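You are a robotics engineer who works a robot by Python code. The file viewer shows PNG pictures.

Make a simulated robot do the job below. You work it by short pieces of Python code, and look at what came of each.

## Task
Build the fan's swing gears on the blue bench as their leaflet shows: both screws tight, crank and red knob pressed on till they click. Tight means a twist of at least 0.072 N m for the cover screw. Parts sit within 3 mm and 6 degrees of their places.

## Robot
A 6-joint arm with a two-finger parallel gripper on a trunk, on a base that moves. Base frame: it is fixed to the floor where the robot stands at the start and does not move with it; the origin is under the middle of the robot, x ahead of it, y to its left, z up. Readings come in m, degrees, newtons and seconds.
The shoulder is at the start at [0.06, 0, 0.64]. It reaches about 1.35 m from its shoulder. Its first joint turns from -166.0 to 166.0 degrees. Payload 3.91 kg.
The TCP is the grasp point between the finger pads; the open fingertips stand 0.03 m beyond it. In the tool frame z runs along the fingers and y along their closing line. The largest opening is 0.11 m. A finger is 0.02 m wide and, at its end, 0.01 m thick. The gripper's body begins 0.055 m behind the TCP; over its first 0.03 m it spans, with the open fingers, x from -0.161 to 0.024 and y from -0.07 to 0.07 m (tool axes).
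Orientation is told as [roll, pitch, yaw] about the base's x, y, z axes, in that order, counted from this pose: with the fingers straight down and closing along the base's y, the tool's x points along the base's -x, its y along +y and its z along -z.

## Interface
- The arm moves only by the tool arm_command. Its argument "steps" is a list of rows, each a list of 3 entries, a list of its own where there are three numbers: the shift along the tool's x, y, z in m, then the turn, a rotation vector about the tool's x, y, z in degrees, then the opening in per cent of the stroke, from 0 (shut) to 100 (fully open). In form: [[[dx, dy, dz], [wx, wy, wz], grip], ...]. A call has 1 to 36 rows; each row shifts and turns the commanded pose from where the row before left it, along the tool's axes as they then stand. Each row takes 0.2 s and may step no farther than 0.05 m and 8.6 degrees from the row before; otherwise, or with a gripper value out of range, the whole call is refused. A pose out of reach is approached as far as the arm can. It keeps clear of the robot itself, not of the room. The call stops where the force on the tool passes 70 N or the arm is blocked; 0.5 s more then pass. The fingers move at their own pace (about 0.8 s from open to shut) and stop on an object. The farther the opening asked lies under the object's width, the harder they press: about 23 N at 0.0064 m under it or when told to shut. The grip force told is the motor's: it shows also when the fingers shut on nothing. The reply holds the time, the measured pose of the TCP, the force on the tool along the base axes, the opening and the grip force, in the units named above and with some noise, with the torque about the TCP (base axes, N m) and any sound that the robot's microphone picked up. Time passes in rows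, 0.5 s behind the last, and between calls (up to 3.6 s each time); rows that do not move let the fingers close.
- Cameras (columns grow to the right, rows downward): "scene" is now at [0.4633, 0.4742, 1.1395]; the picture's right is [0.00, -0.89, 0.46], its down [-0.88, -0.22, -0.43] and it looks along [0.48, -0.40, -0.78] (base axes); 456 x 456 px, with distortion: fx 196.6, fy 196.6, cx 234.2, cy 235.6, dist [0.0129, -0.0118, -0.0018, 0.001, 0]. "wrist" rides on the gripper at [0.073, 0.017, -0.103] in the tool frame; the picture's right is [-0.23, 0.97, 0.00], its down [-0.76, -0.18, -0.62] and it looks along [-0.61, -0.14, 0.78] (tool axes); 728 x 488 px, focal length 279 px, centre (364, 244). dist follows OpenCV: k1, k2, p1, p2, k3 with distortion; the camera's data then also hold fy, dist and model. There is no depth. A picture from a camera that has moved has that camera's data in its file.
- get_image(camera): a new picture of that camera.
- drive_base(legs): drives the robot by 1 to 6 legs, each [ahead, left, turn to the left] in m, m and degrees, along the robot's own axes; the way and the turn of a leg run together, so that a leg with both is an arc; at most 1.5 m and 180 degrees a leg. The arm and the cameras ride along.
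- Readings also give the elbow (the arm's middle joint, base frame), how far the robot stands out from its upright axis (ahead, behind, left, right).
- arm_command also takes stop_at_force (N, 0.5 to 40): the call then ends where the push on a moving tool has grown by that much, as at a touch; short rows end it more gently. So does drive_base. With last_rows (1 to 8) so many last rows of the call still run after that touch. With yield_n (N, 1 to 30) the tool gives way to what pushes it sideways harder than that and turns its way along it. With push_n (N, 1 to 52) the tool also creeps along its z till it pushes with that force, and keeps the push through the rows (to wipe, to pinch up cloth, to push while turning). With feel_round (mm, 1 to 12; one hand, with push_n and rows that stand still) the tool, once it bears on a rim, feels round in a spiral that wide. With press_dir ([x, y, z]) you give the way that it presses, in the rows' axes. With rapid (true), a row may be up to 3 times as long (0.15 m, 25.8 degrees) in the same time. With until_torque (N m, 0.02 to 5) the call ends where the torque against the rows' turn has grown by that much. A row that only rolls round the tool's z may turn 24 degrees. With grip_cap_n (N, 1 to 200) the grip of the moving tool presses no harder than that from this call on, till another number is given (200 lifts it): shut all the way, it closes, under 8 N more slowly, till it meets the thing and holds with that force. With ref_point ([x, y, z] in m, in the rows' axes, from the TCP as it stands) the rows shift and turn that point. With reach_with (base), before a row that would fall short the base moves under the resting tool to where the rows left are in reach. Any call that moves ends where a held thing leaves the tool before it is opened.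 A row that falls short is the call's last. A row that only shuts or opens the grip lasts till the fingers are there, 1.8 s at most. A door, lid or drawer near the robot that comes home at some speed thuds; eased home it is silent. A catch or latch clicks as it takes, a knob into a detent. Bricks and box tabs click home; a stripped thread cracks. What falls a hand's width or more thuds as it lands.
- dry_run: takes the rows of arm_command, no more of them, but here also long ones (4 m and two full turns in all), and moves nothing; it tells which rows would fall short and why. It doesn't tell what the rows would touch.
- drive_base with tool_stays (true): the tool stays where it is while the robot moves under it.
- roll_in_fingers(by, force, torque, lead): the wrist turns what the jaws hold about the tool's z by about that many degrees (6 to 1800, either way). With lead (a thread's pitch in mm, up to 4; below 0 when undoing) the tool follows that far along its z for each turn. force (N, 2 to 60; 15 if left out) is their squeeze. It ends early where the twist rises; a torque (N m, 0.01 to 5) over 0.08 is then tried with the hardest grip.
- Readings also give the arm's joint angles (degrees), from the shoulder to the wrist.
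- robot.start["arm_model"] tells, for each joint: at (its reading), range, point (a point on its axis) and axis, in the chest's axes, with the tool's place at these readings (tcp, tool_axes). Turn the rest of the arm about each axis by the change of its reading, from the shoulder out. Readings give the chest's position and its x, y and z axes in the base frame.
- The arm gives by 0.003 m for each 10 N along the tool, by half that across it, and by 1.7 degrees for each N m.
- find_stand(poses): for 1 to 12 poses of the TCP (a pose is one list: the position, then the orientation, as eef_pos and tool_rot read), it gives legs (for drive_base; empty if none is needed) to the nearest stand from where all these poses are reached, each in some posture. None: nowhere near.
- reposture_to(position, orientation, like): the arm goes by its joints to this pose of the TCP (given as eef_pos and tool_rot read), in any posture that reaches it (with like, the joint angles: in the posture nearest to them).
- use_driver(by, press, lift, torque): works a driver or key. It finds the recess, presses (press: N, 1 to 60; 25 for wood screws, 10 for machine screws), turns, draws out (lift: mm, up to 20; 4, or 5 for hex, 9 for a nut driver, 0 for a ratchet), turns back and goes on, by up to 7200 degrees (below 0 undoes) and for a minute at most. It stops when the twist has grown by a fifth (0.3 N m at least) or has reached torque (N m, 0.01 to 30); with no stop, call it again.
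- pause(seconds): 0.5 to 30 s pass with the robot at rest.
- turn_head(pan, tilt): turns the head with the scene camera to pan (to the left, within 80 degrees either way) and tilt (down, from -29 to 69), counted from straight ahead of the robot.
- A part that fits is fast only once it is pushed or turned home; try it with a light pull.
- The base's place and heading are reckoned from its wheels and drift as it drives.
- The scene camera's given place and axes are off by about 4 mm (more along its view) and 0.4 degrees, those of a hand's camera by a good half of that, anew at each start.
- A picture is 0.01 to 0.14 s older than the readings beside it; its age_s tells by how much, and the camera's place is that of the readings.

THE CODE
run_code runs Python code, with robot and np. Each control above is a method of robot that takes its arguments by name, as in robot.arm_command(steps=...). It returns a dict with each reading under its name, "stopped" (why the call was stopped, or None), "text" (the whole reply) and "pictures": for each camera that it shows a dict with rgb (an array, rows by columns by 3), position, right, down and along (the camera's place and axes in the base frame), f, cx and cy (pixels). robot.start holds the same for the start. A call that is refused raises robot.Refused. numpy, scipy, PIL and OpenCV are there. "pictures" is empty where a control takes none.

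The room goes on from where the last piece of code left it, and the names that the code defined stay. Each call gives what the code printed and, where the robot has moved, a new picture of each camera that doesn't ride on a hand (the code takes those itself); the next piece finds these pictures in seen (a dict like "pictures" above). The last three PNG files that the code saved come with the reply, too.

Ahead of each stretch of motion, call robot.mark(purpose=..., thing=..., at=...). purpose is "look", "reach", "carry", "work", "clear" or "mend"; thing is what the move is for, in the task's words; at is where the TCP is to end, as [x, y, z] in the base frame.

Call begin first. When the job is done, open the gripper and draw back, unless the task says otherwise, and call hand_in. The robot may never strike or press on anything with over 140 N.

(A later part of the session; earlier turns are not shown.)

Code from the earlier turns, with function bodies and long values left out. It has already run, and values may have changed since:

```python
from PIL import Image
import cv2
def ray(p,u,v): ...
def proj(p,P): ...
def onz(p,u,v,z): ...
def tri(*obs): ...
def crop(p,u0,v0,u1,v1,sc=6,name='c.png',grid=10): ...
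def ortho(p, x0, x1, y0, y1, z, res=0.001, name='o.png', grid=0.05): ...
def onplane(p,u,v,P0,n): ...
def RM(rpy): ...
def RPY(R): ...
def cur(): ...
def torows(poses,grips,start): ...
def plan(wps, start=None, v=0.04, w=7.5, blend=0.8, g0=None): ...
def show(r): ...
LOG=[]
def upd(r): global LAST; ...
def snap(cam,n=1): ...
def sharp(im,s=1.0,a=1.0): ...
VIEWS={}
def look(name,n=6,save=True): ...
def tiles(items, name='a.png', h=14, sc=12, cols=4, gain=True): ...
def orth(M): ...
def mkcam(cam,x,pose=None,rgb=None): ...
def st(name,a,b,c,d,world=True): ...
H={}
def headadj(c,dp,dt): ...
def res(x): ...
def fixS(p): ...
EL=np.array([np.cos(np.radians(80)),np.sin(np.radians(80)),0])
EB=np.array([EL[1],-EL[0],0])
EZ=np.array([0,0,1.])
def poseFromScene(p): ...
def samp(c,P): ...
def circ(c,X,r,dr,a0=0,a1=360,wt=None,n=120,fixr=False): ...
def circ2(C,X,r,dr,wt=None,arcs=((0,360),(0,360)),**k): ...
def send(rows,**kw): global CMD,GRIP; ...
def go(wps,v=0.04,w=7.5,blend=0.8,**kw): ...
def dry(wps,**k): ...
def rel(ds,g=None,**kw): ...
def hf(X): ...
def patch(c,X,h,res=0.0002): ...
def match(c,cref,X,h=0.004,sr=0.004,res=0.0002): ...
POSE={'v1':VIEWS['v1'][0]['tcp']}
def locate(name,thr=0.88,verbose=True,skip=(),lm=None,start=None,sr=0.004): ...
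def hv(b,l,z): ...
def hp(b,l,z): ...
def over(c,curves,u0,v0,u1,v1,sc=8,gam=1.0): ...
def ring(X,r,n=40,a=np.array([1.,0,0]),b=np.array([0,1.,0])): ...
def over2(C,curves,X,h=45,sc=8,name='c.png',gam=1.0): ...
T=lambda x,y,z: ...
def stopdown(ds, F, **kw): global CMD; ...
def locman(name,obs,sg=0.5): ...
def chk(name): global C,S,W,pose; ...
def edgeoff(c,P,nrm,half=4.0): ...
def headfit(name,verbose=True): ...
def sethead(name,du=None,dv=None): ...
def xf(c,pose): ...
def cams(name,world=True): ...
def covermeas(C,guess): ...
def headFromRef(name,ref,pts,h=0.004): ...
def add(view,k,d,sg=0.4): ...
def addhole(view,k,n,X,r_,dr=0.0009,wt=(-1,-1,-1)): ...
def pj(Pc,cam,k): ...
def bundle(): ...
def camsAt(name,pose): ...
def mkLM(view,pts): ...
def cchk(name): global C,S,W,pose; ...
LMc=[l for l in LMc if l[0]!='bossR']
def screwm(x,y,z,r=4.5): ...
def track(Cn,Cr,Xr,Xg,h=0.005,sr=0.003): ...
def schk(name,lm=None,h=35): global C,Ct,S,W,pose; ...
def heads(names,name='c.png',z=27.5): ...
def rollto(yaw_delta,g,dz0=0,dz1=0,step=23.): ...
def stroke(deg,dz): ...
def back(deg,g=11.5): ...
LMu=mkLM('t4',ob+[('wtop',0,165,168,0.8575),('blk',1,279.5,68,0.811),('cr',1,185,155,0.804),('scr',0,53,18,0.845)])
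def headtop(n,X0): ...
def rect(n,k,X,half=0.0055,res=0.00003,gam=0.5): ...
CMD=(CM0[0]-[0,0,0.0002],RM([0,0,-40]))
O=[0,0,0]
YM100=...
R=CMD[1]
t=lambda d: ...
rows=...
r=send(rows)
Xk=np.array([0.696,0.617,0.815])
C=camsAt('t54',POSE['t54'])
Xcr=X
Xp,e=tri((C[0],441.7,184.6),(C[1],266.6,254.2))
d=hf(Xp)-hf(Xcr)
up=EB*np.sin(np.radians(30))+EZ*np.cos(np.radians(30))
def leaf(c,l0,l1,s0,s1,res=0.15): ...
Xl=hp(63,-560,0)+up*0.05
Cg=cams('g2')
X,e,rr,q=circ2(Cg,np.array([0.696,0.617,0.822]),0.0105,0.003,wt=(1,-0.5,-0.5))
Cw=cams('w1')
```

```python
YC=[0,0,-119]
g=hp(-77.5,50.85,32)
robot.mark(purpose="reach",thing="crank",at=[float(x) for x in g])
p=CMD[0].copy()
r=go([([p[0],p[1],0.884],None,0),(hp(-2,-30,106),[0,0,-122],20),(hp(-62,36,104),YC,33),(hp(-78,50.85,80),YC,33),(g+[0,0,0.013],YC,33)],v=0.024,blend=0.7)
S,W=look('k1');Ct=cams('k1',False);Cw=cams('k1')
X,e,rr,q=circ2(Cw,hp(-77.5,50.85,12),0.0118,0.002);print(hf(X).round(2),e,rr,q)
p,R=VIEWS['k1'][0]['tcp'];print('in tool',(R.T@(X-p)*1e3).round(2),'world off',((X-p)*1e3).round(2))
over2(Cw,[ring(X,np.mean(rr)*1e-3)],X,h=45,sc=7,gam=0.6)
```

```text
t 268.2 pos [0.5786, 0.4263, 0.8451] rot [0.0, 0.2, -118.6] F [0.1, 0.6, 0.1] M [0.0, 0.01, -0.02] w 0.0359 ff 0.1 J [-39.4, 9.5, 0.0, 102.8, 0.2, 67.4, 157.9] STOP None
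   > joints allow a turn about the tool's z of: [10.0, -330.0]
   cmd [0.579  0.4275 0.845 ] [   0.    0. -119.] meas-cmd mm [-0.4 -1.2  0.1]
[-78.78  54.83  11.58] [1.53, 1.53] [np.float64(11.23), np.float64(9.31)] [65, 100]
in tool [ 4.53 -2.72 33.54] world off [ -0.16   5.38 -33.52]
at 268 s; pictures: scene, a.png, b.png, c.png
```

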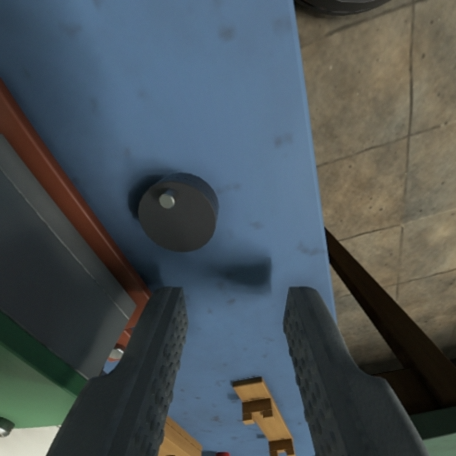

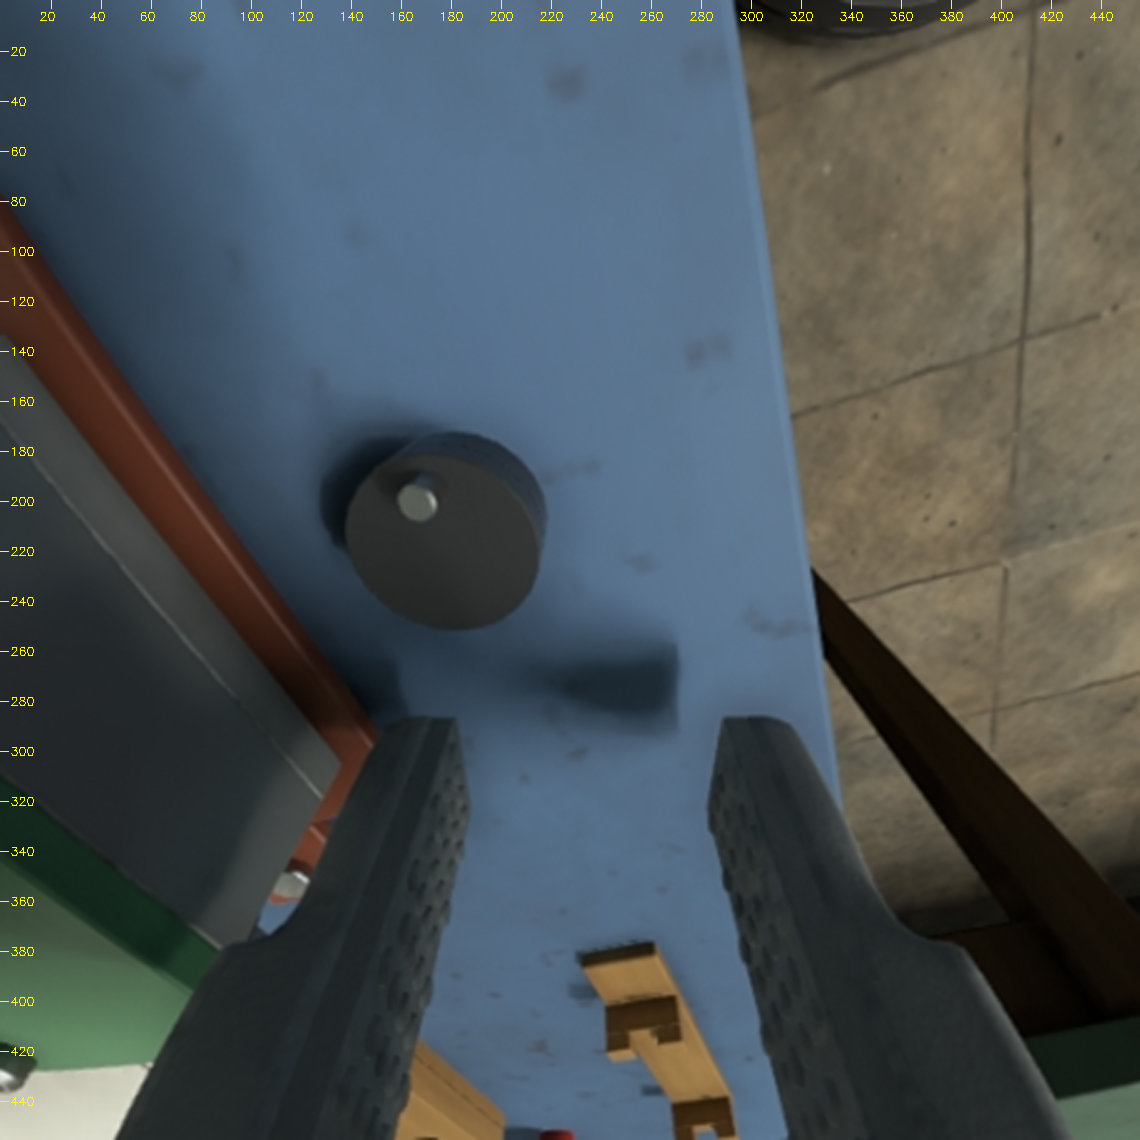

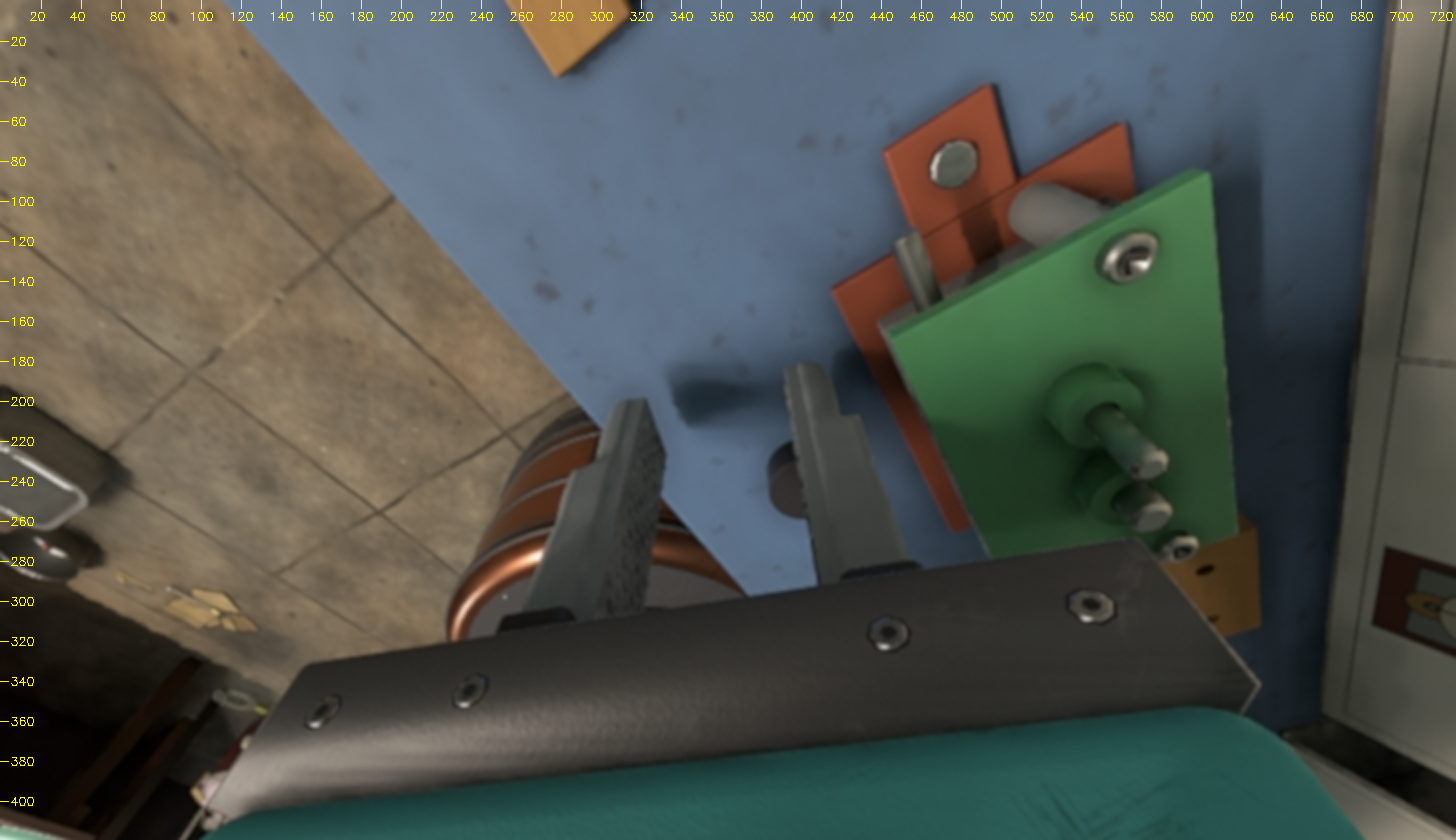

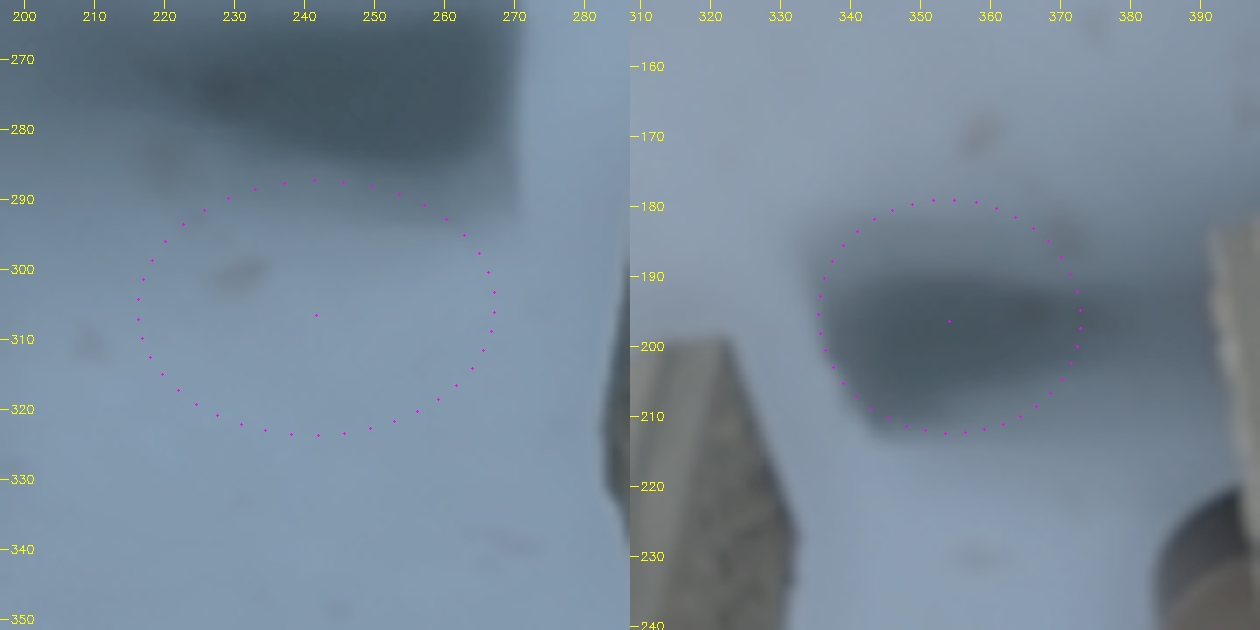

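```python
for nm,X_ in [('left screw',hp(10.1,52.6,44.8)),('yellow top',hp(-2.3,26.3,67.3)),('white top',hp(0.5,0,57.5)),('right screw',hp(10.1,-32.5,44.8))]:
    print(nm,proj(Cw[1],X_).round(1),proj(Cw[0],X_).round(1))
X0=onz(Cw[0],177,217,0.8118);print(hf(X0))
X,r_,n_=circ(Cw[0],X0,0.0118,0.0015);print(hf(X),r_,n_)
print('pin',hf(onz(Cw[0],166,199.5,0.8174)))
over2(Cw,[ring(X,r_)],X,h=45,sc=7,gam=0.6)
for n in ['t54','t59','t61','u1']:
    c=camsAt(n,POSE[n]);print(n,proj(c[0],hp(-77.44,50.85,11.9)).round(1),proj(c[1],hp(-77.44,50.85,11.9)).round(1))
print(LOG[-1]['text'])
```

```text
left screw [565.  129.8] [ -5.7 433.1]
yellow top [573.7 232.9] [336.4 163.5]
white top [575.4 258.9] [694.9  91.9]
right screw [589.2 275.6] [3107.3  316.4]
[-71.7092  11.1081  11.8   ]
[-71.2707  11.9752  11.8   ] 0.011841294114788452 112
pin [-73.6046   3.9661  17.4   ]
t54 [422.2 199.7] [263.8 241.6]
t59 [397.2 276.8] [227.5 194.6]
t61 [392.6 271. ] [231.9 194.3]
u1 [352.8 345.9] [161.3  68.5]
time_s: 268.2
eef_pos: [0.5786, 0.4263, 0.8451]
tool_rot: [0.0, 0.2, -118.6]
force: [0.1, 0.6, 0.1]
moment: [0.0, 0.01, -0.02]
width: 0.0359
finger_force: 0.1
joint angles: [-39.4, 9.5, 0.0, 102.8, 0.2, 67.4, 157.9]
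elbow: [0.1697, 0.0919, 1.2186]
joints allow a turn about the tool's z of: [10.0, -330.0]
robot x, y, heading: [-0.0004, 0.0016, -0.1]
stands out: [0.654, 0.305, 0.508, 0.305]
chest position: [0.0626, 0.0008, 0.6385]
chest axes: [[1.0, 0.0, -0.0032], [0.0, 1.0, -0.0018], [0.0032, 0.0018, 1.0]]
head pan, tilt: [0.0, 28.0]
at 268 s; pictures: c.png
```

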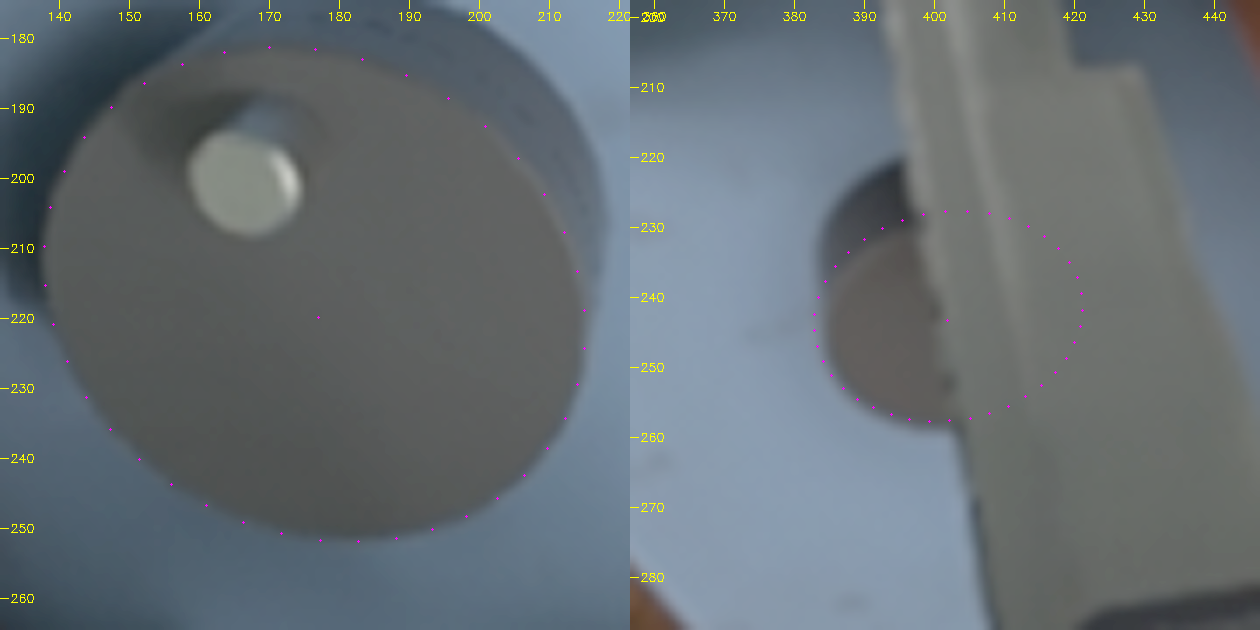

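```python
print({k:hf(v).round(1).tolist() for k,v in H.items()})
pose=locate('k1',lm=LMu,thr=0.75,skip=('pin',))
C=camsAt('k1',pose)
X,e,rr,q=circ2(C,hp(-71.3,12,11.8),0.0118,0.0012,arcs=((0,360),(100,215)),fixr=True);print(hf(X).round(2),e,rr,q)
print('in tool',(pose[1].T@(X-pose[0])*1e3).round(2),'world off',((X-pose[0])*1e3).round(2))
Xp=onz(C[0],166.3,200.3,X[2]+0.0055);d=hf(Xp)-hf(X);print(d,np.degrees(np.arctan2(d[1],d[0])))
over2(C,[ring(X,0.0118)],X,h=45,sc=7,gam=0.6)
print([ (l['time_s'],l['eef_pos'][2],l['chest position'][2]) for l in LOG if l['chest position'][2]<0.6395])
```

```text
{'bossL': [10.1, 52.6, 36.0], 'bossR': [10.1, -32.6, 35.9], 'holeY': [-2.0, 26.1, 11.7], 'holeW': [0.0, 0.0, 11.3], 'LB': [25.1, 47.0, 35.9], 'LF': [-31.9, 47.0, 35.7], 'RB': [25.3, -27.0, 35.4], 'RF': [-32.1, -26.9, 35.7], 'tLF': [-15.9, 82.1, 3.2], 'tLB': [8.0, 82.3, 2.7], 'tRF': [-16.3, -61.9, 2.4], 'boltL': [-3.9, 72.2, 5.9], 'pin': [-79.6, 43.1, 17.6], 'slotL1': [-24.3, 47.2, 36.0], 'slotL2': [-17.4, 47.2, 35.9], 'slotR1': [-24.4, -26.9, 35.8], 'slotR2': [-17.8, -27.0, 35.7], 'boltR': [-3.9, -52.3, 5.0], 'tRB': [8.2, -62.0, 2.4], 'pLF': [-39.0, 60.0, 2.5], 'pLB': [31.2, 60.1, 2.1], 'pRF': [-39.2, -39.7, 2.2], 'pRB': [31.5, -39.9, 0.7], 'bolt': [-12.7, -507.3, 6.3], 'bush': [-68.3, -81.4, 17.5], 'c1': [-56.1, -320.4, 33.3], 'c2': [-56.1, -378.0, 33.1], 'h2': [-49.4, -349.6, 34.5], 'kLF': [-43.2, -724.4, 3.9], 'kRB': [5.7, -622.1, 3.3], 'kRF': [37.8, -669.1, 3.4], 'kbig': [-12.4, -664.8, 13.2], 'ksL': [-61.6, -685.9, 3.9], 'ksR': [8.8, -638.1, 4.0], 'ksmall': [-32.8, -681.0, 13.3], 'nut': [-77.9, -645.0, 10.5], 'w1': [-0.9, -461.5, 1.4], 'w2': [-0.0, -416.9, -0.5], 'csR': [10.2, -32.3, 40.9], 'csL': [9.7, 52.7, 40.7], 'cRB': [25.5, -38.8, 40.9], 'cRF': [-31.5, -39.0, 40.8], 'cLF':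 [-31.9, 59.2, 40.7], 'cLB': [25.3, 59.6, 40.4]}
k1 n [0, 4] med px 0.26 bad [] corr [-0.1   0.41 -0.01  0.02 -0.02 -0.14]
  tcp in housing frame [-77.85  49.94  45.09] rpy [   0.01    0.23 -118.74]
[-71.57  11.85  12.54] [0.41, 0.41] [np.float64(11.8), np.float64(11.8)] [112, 105]
in tool [-34.18  18.18  32.41] world off [ -0.43 -38.61 -32.54]
[-2.571  -7.4048  5.5   ] -109.14704347733786
[(13.5, 0.9201, 0.6386), (28.2, 0.877, 0.6384), (28.8, 0.8776, 0.6384), (31.7, 0.894, 0.6385), (32.5, 0.8879, 0.6385), (34.7, 0.8773, 0.6385), (36.2, 0.9057, 0.6385), (38.6, 0.8539, 0.6384), (39.9, 0.839, 0.6384), (40.5, 0.8388, 0.6384), (41.5, 0.8472, 0.6384), (44.3, 0.8675, 0.6385), (45.2, 0.8663, 0.6385), (46.2, 0.8579, 0.6385), (47.7, 0.8533, 0.6385), (49.7, 0.9128, 0.6394), (258.5, 0.8746, 0.6383), (261.1, 0.8744, 0.6384), (268.2, 0.8451, 0.6385)]
at 268 s; pictures: c.png
```

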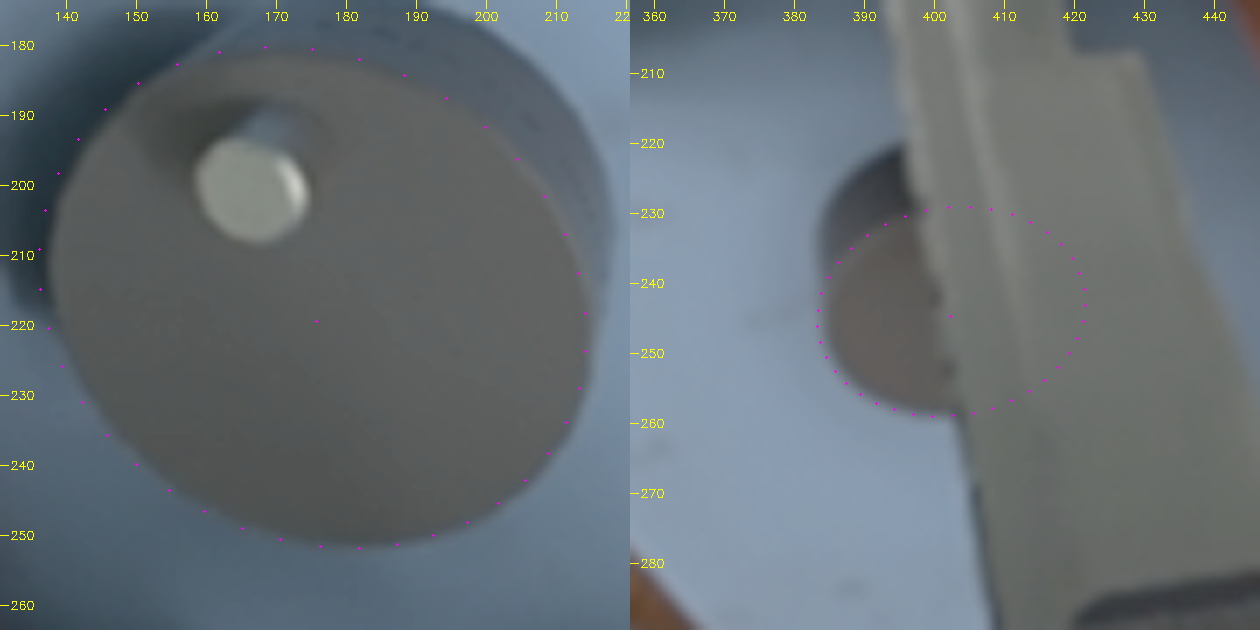

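```python
g=hp(-71.4,11.6,32)
robot.mark(purpose="reach",thing="crank",at=[float(x) for x in g])
r=go([(hp(-74.5,31,50),YC,28),(hp(-71.4,11.6,48),YC,28),(hp(-71.4,11.6,43),YC,28)],v=0.012,blend=0.5)
S,W=look('k2');Ct=cams('k2',False)
p,R=VIEWS['k2'][0]['tcp']
X,e,rr,q=circ2(Ct,R.T@(hp(-71.4,11.6,12)-p),0.0118,0.0015);print('in tool',(X*1e3).round(2),e,rr,q,'world',(R@X*1e3).round(2))
over2(Ct,[ring(X,np.mean(rr)*1e-3)],X,h=45,sc=7,gam=0.6)
```

```text
t 269.5 pos [0.5781, 0.3877, 0.8427] rot [-0.1, 0.2, -118.6] F [0.0, -0.2, 0.0] M [0.03, 0.0, 0.0] w 0.0309 ff 0.0 J [-36.8, 7.3, 0.0, 105.7, 0.2, 66.7, 155.3] STOP None
   > joints allow a turn about the tool's z of: [10.0, -320.0]
   cmd [0.5782 0.3878 0.843 ] [   0.    0. -119.] meas-cmd mm [-0.1 -0.1 -0.3]
in tool [ 2.98 -1.04 28.14] [0.7, 0.7] [np.float64(12.51), np.float64(8.72)] [69, 86] world [  0.52   3.22 -28.12]
at 269 s; pictures: scene, a.png, b.png, c.png
```

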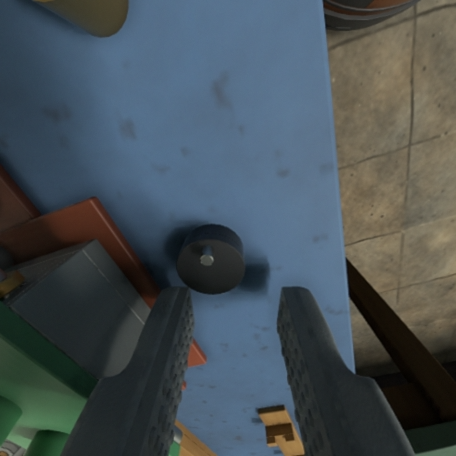

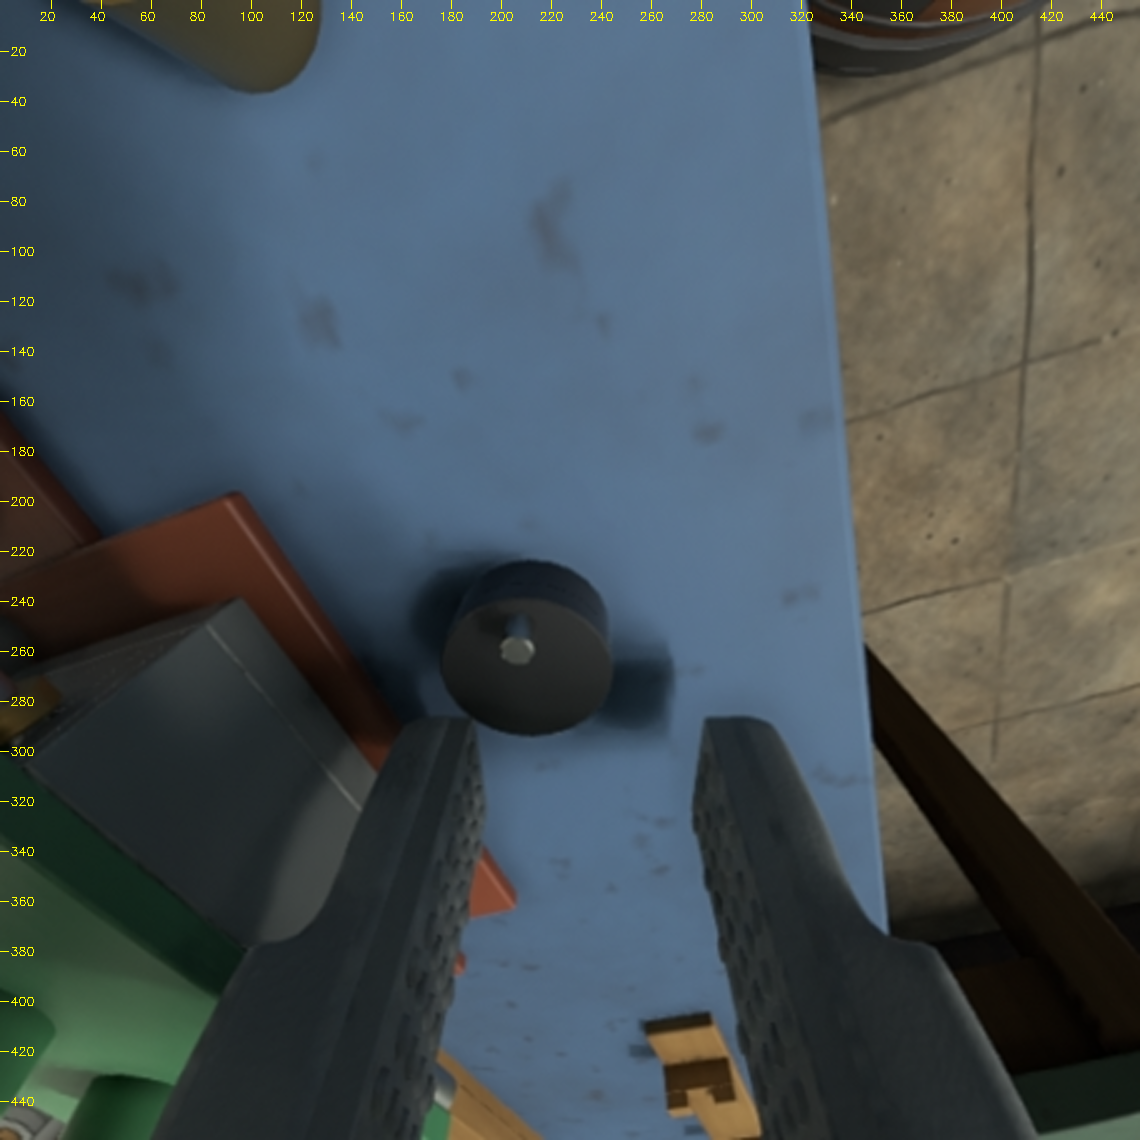

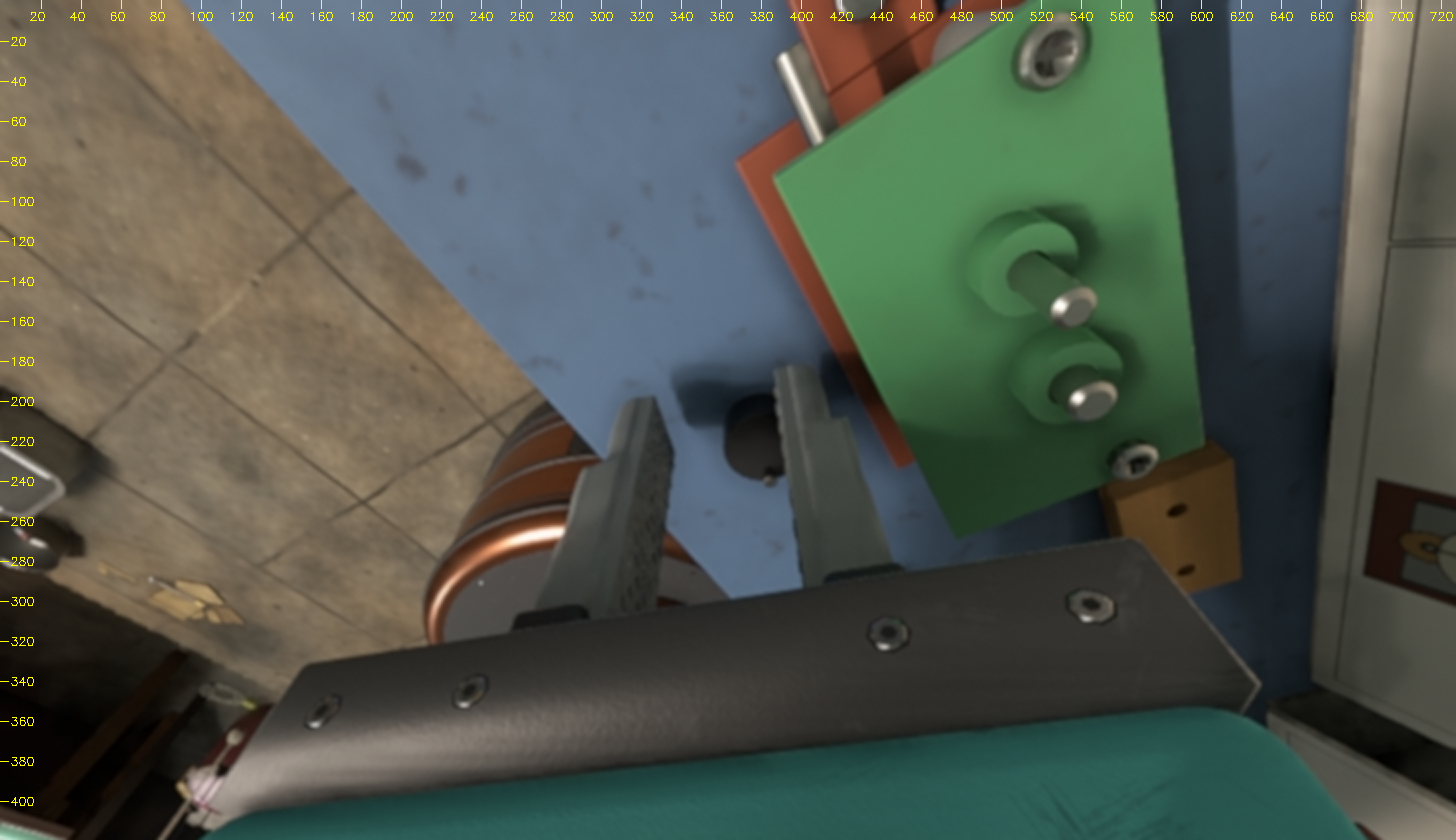

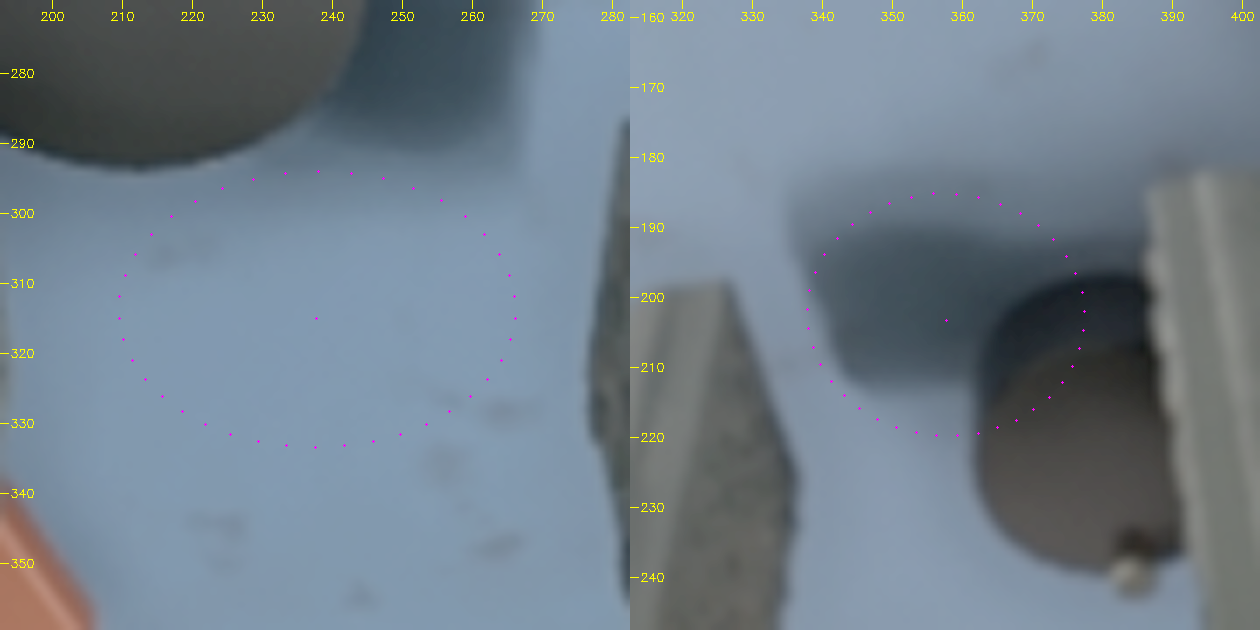

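```python
def crank(n,uv):
    Cw=cams(n);X0=onz(Cw[0],*uv,0.8118);X,r_,n_=circ(Cw[0],X0,0.0118,0.0015)
    p,R=VIEWS[n][0]['tcp'];print(n,hf(X).round(2),round(r_*1e3,2),n_,'tool',(R.T@(X-p)*1e3).round(2));return X
Xa=crank('k2',(210.5,267))
r=upd(robot.pause(seconds=0.5))
S,W=look('k3');Xb=crank('k3',(210.5,267))
over2(cams('k3'),[ring(Xb,0.0118)],Xb,h=45,sc=7,gam=0.6)
```

```text
k2 [-68.82  -6.89  11.8 ] 11.68 110 tool [-16.65   8.42  30.83]
t 270.0 pos [0.5781, 0.3876, 0.843] rot [0.0, 0.1, -118.6] F [-0.1, 0.3, 0.7] M [-0.01, -0.03, 0.01] w 0.0309 ff 0.0 J [-36.8, 7.3, 0.0, 105.6, 0.2, 66.8, 155.3] STOP None
   > mean force: [0.23, -0.56, -0.09]
k3 [-68.5  -6.   11.8] 11.88 96 tool [-15.56   8.33  31.17]
at 270 s; pictures: scene, a.png, b.png, c.png
```

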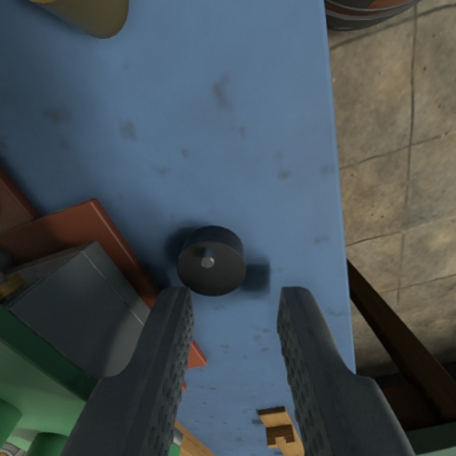

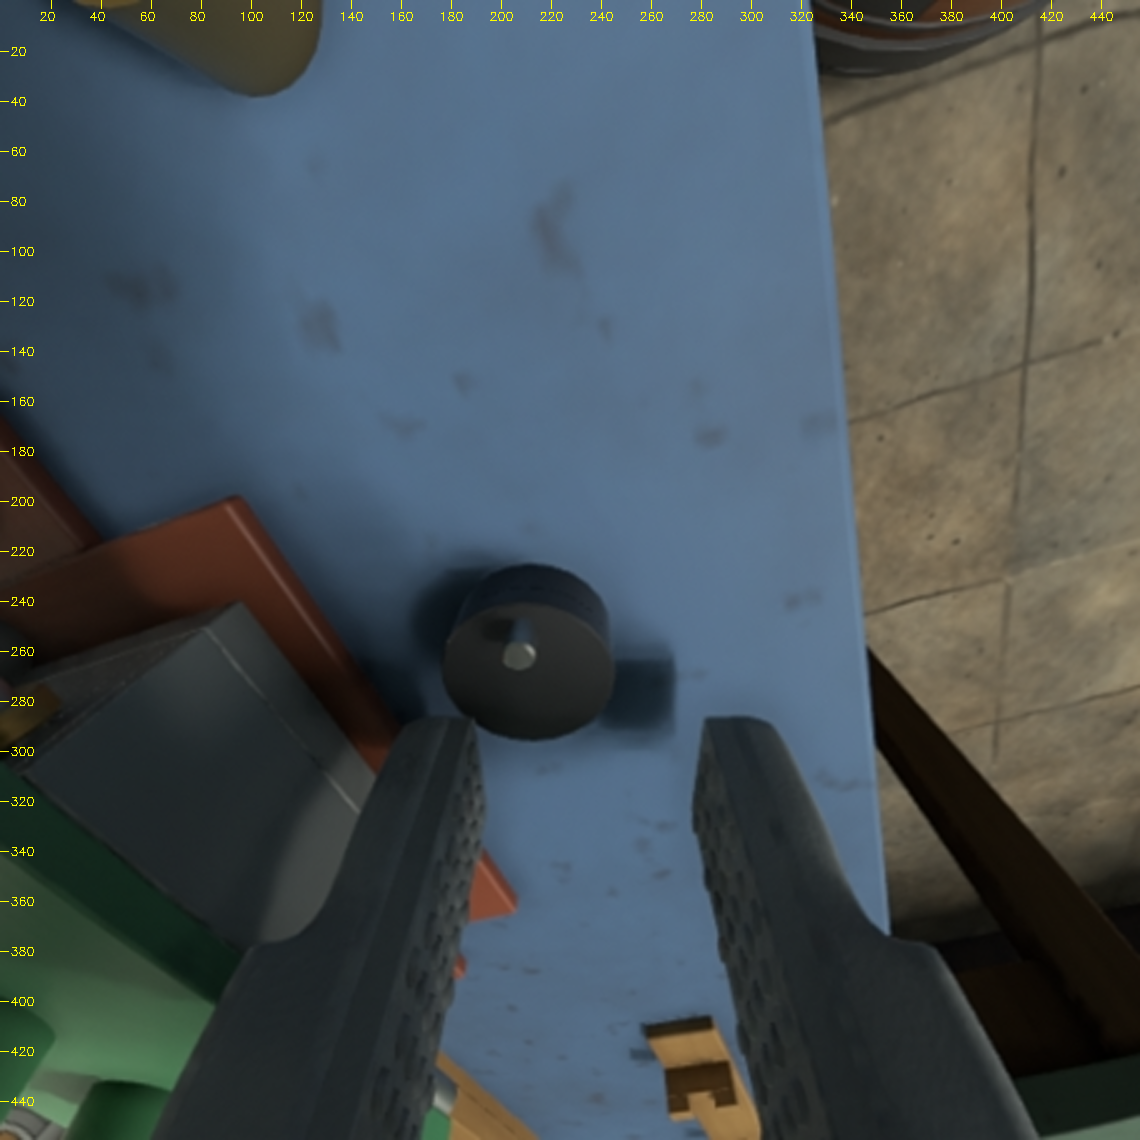

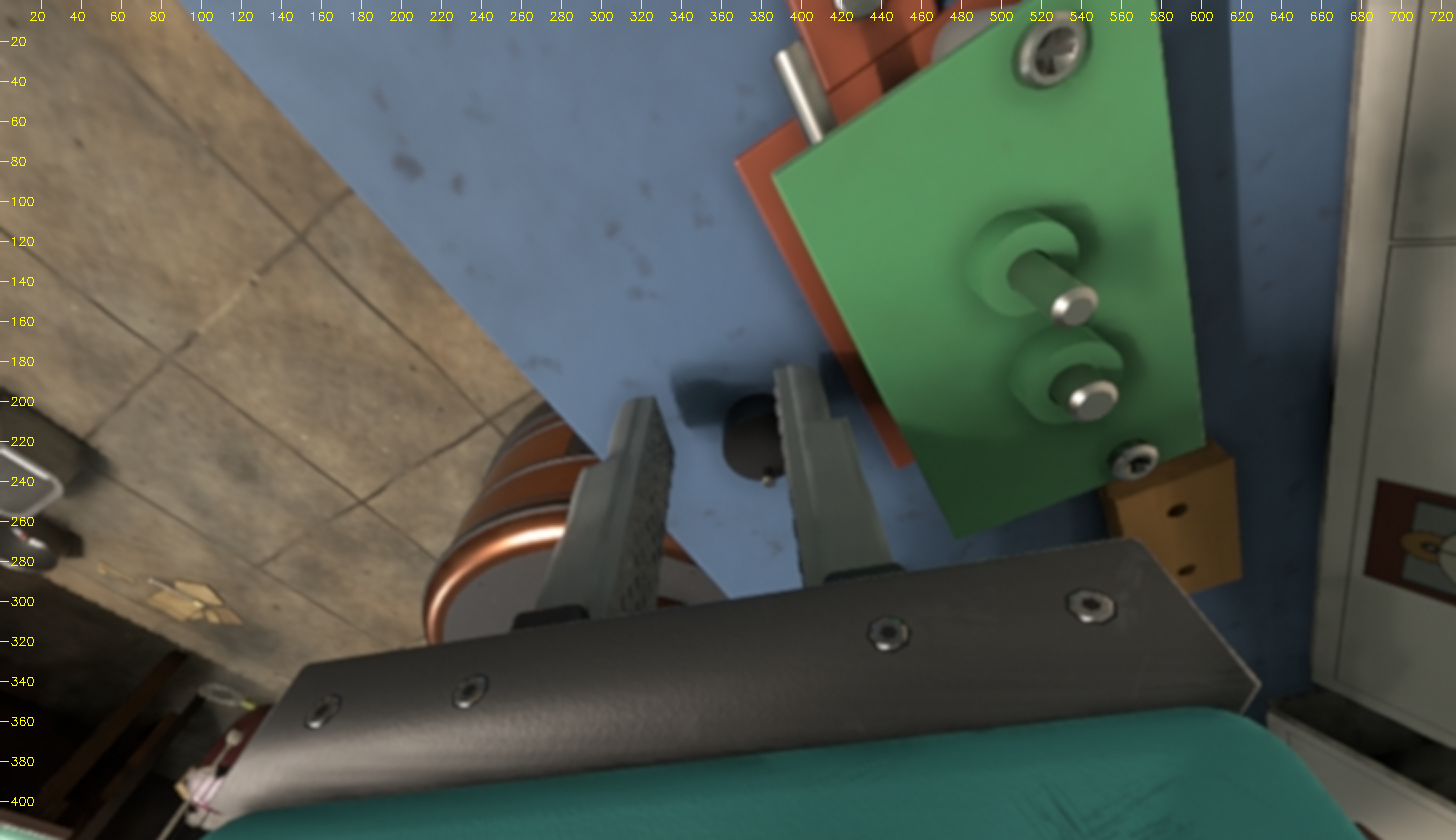

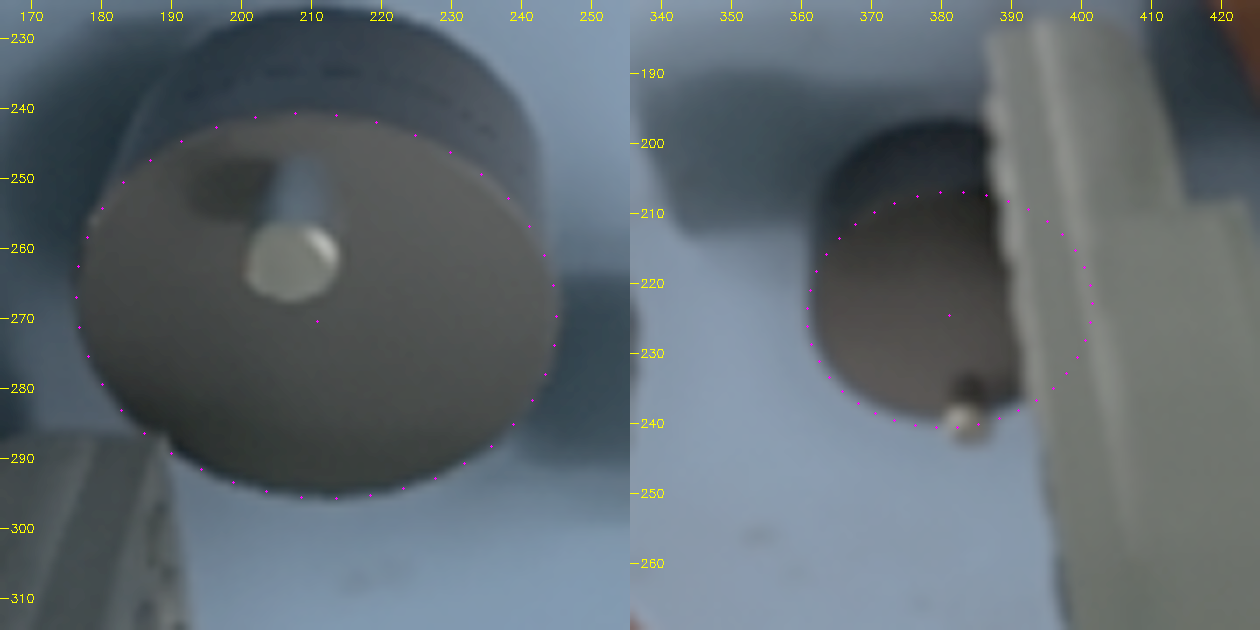

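```python
g=hp(-68.7,-6.0,33)
robot.mark(purpose="reach",thing="crank",at=[float(x) for x in g])
r=go([(hp(-70.3,4,46.5),YC,28),(hp(-68.7,-6,45.5),YC,28),(hp(-68.7,-6,41),YC,28)],v=0.008,blend=0.5)
S,W=look('k4',save=False);Ct=cams('k4',False)
p,R=VIEWS['k4'][0]['tcp']
X,e,rr,q=circ2(Ct,R.T@(hp(-68.7,-6,12)-p),0.0118,0.0015);print('in tool',(X*1e3).round(2),e,rr,q,'world',(R@X*1e3).round(2))
over2(Ct,[ring(X,np.mean(rr)*1e-3)],X,h=50,sc=7,gam=0.6)
```

```text
t 271.1 pos [0.5776, 0.3698, 0.841] rot [0.0, 0.2, -118.6] F [-0.4, 0.3, 0.0] M [-0.01, 0.04, 0.01] w 0.0309 ff 0.0 J [-35.5, 6.3, 0.0, 107.1, 0.2, 66.3, 154.0] STOP None
   > joints allow a turn about the tool's z of: [10.0, -320.0]
   cmd [0.5778 0.37   0.841 ] [   0.    0. -119.] meas-cmd mm [-0.2 -0.2 -0. ]
in tool [ 1.13  0.49 30.23] [0.03, 0.03] [np.float64(11.97), np.float64(11.77)] [87, 100] world [  1.02   0.85 -30.23]
at 271 s; pictures: scene, c.png
```

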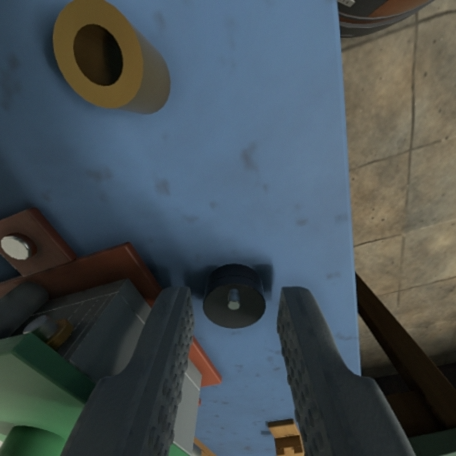

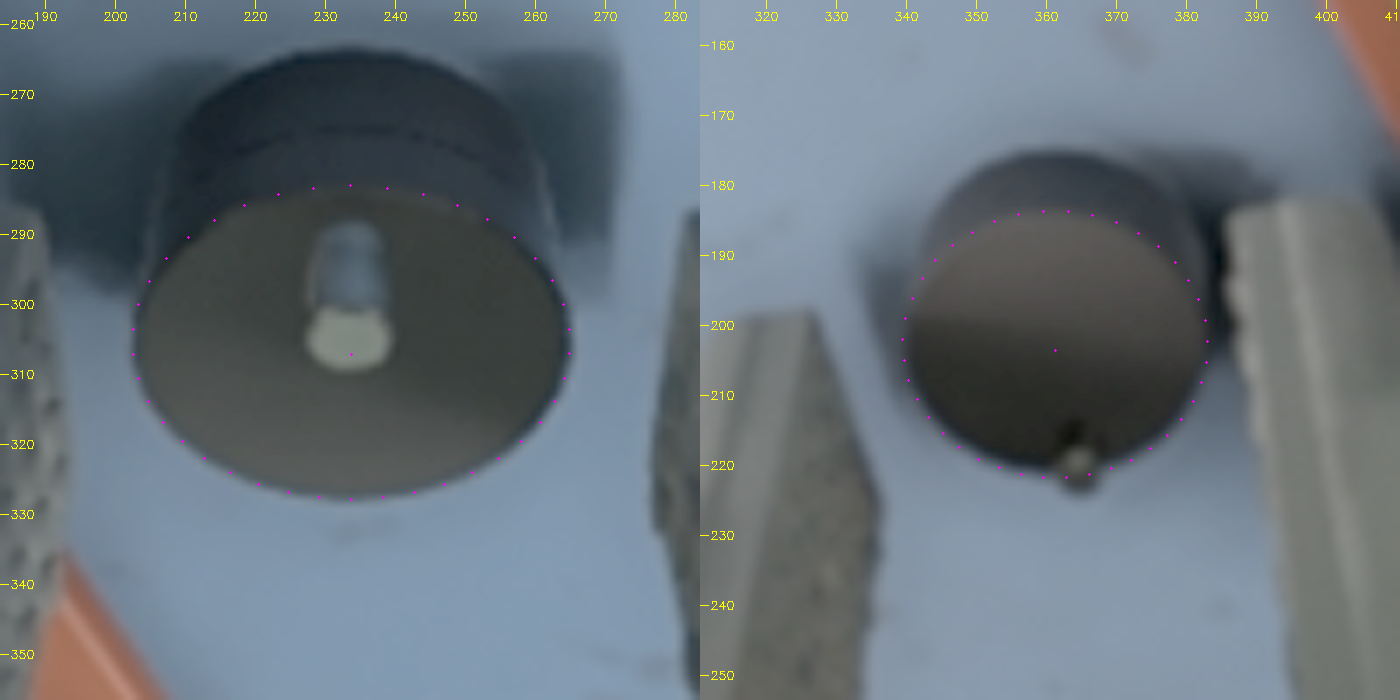

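```python
R=CMD[1];t=lambda d:[float(x) for x in R.T@(np.array(d)*1e-3)]
r=send([[t([0.4,0.3,-5]),O,28],[t([0.2,0.2,-4.3]),O,28],[O,O,28],[O,O,0],[O,O,0]],grip_cap_n=200)
S,W=look('k5',save=False);Ct=cams('k5',False)
X,e,rr,q=circ2(Ct,np.array([0.5,0,21])*1e-3,0.0118,0.0015);print('in tool',(X*1e3).round(2),e,rr,q)
over2(Ct,[ring(X,0.0119),ring(X+[0,0,0.0118],0.0119)],X,h=55,sc=6,gam=0.55)
```

```text
t 272.6 pos [0.5772, 0.3697, 0.831] rot [-0.2, 0.0, -118.7] F [0.2, 0.0, 1.1] M [0.03, -0.05, -0.02] w 0.0231 ff 22.9 J [-35.6, 6.8, 0.0, 107.6, 0.1, 65.5, 154.1] STOP None
   > mean force: [0.04, -0.17, 0.27]
   > joints allow a turn about the tool's z of: [10.0, -320.0]
   cmd [0.5784 0.3705 0.8317] [   0.    0. -119.] meas-cmd mm [-1.2 -0.8 -0.7]
in tool [ 0.39 -0.14 20.06] [0.06, 0.06] [np.float64(11.97), np.float64(11.75)] [100, 87]
at 273 s; pictures: scene, c.png
```

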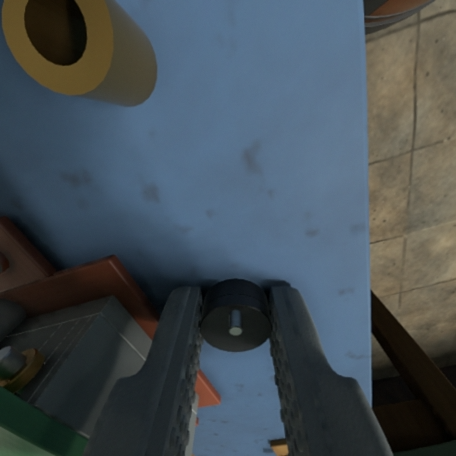

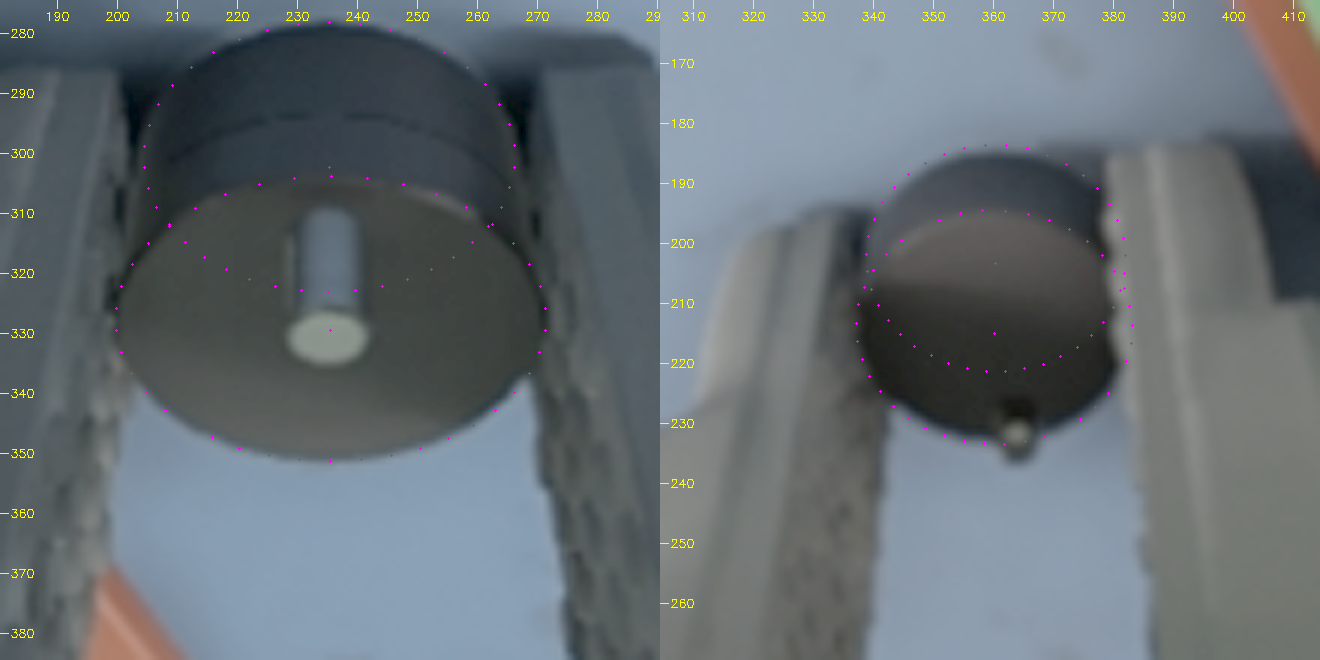

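```python
g=hp(0.4,-0.4,98)
robot.mark(purpose="carry",thing="crank",at=[float(x) for x in hp(0.4,-0.4,83)])
r=go([(hp(-68,-6,82),[0,0,-114],0),(hp(-50,-4,105),[0,0,-108],0),(hp(-4,-1,106),YM100,0),(g,YM100,0)],v=0.022,blend=0.6)
S,W=look('k6');pose=locate('k6',lm=LMc,thr=0.8,skip=('pin',));C=camsAt('k6',pose);Ct=cams('k6',False)
Xt,e,rr,q=circ2(Ct,np.array([0.5,0,20])*1e-3,0.0118,0.0015);print('in tool',(Xt*1e3).round(2),e,rr,q)
print('crank bottom',hf(T(*(Xt*1e3+[0,0,11.6]))).round(2))
over2(C,[ring(hp(0.5,0,57),0.004),ring(hp(0.2,0,50),0.009),ring(hp(0.2,0,40.7),0.009),ring(hp(-2.3,26.3,66.8),0.003,20),ring(hp(10.1,-32.5,44.7),0.0028,16),ring(hp(10.1,52.6,44.7),0.0028,16),ring(T(*(Xt*1e3+[0,0,11.6])),0.0119)],hp(0,0,55),h=70,sc=5,gam=0.6)
```

```text
t 274.7 pos [0.6474, 0.3628, 0.8993] rot [-0.1, 0.1, -99.6] F [0.3, 0.6, 0.4] M [-0.02, -0.01, 0.03] w 0.0231 ff 22.7 J [-31.8, 10.0, 0.0, 96.3, 0.2, 73.6, 131.4] STOP None
   > joints allow a turn about the tool's z of: [40.0, -300.0]
   cmd [0.6468 0.3635 0.898 ] [   0.    0. -100.] meas-cmd mm [ 0.6 -0.7  1.3]
k6 n [6, 5] med px 0.16 bad [] corr [-0.99  1.03 -0.51 -0.03  0.18 -0.03]
  tcp in housing frame [-0.06 -0.19 98.79] rpy [ -0.27   0.05 -99.63]
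in tool [ 0.46 -0.1  20.18] [0.07, 0.07] [np.float64(12.11), np.float64(11.85)] [85, 92]
crank bottom [-0.31  0.29 67.  ]
at 275 s; pictures: scene, a.png, b.png, c.png
```

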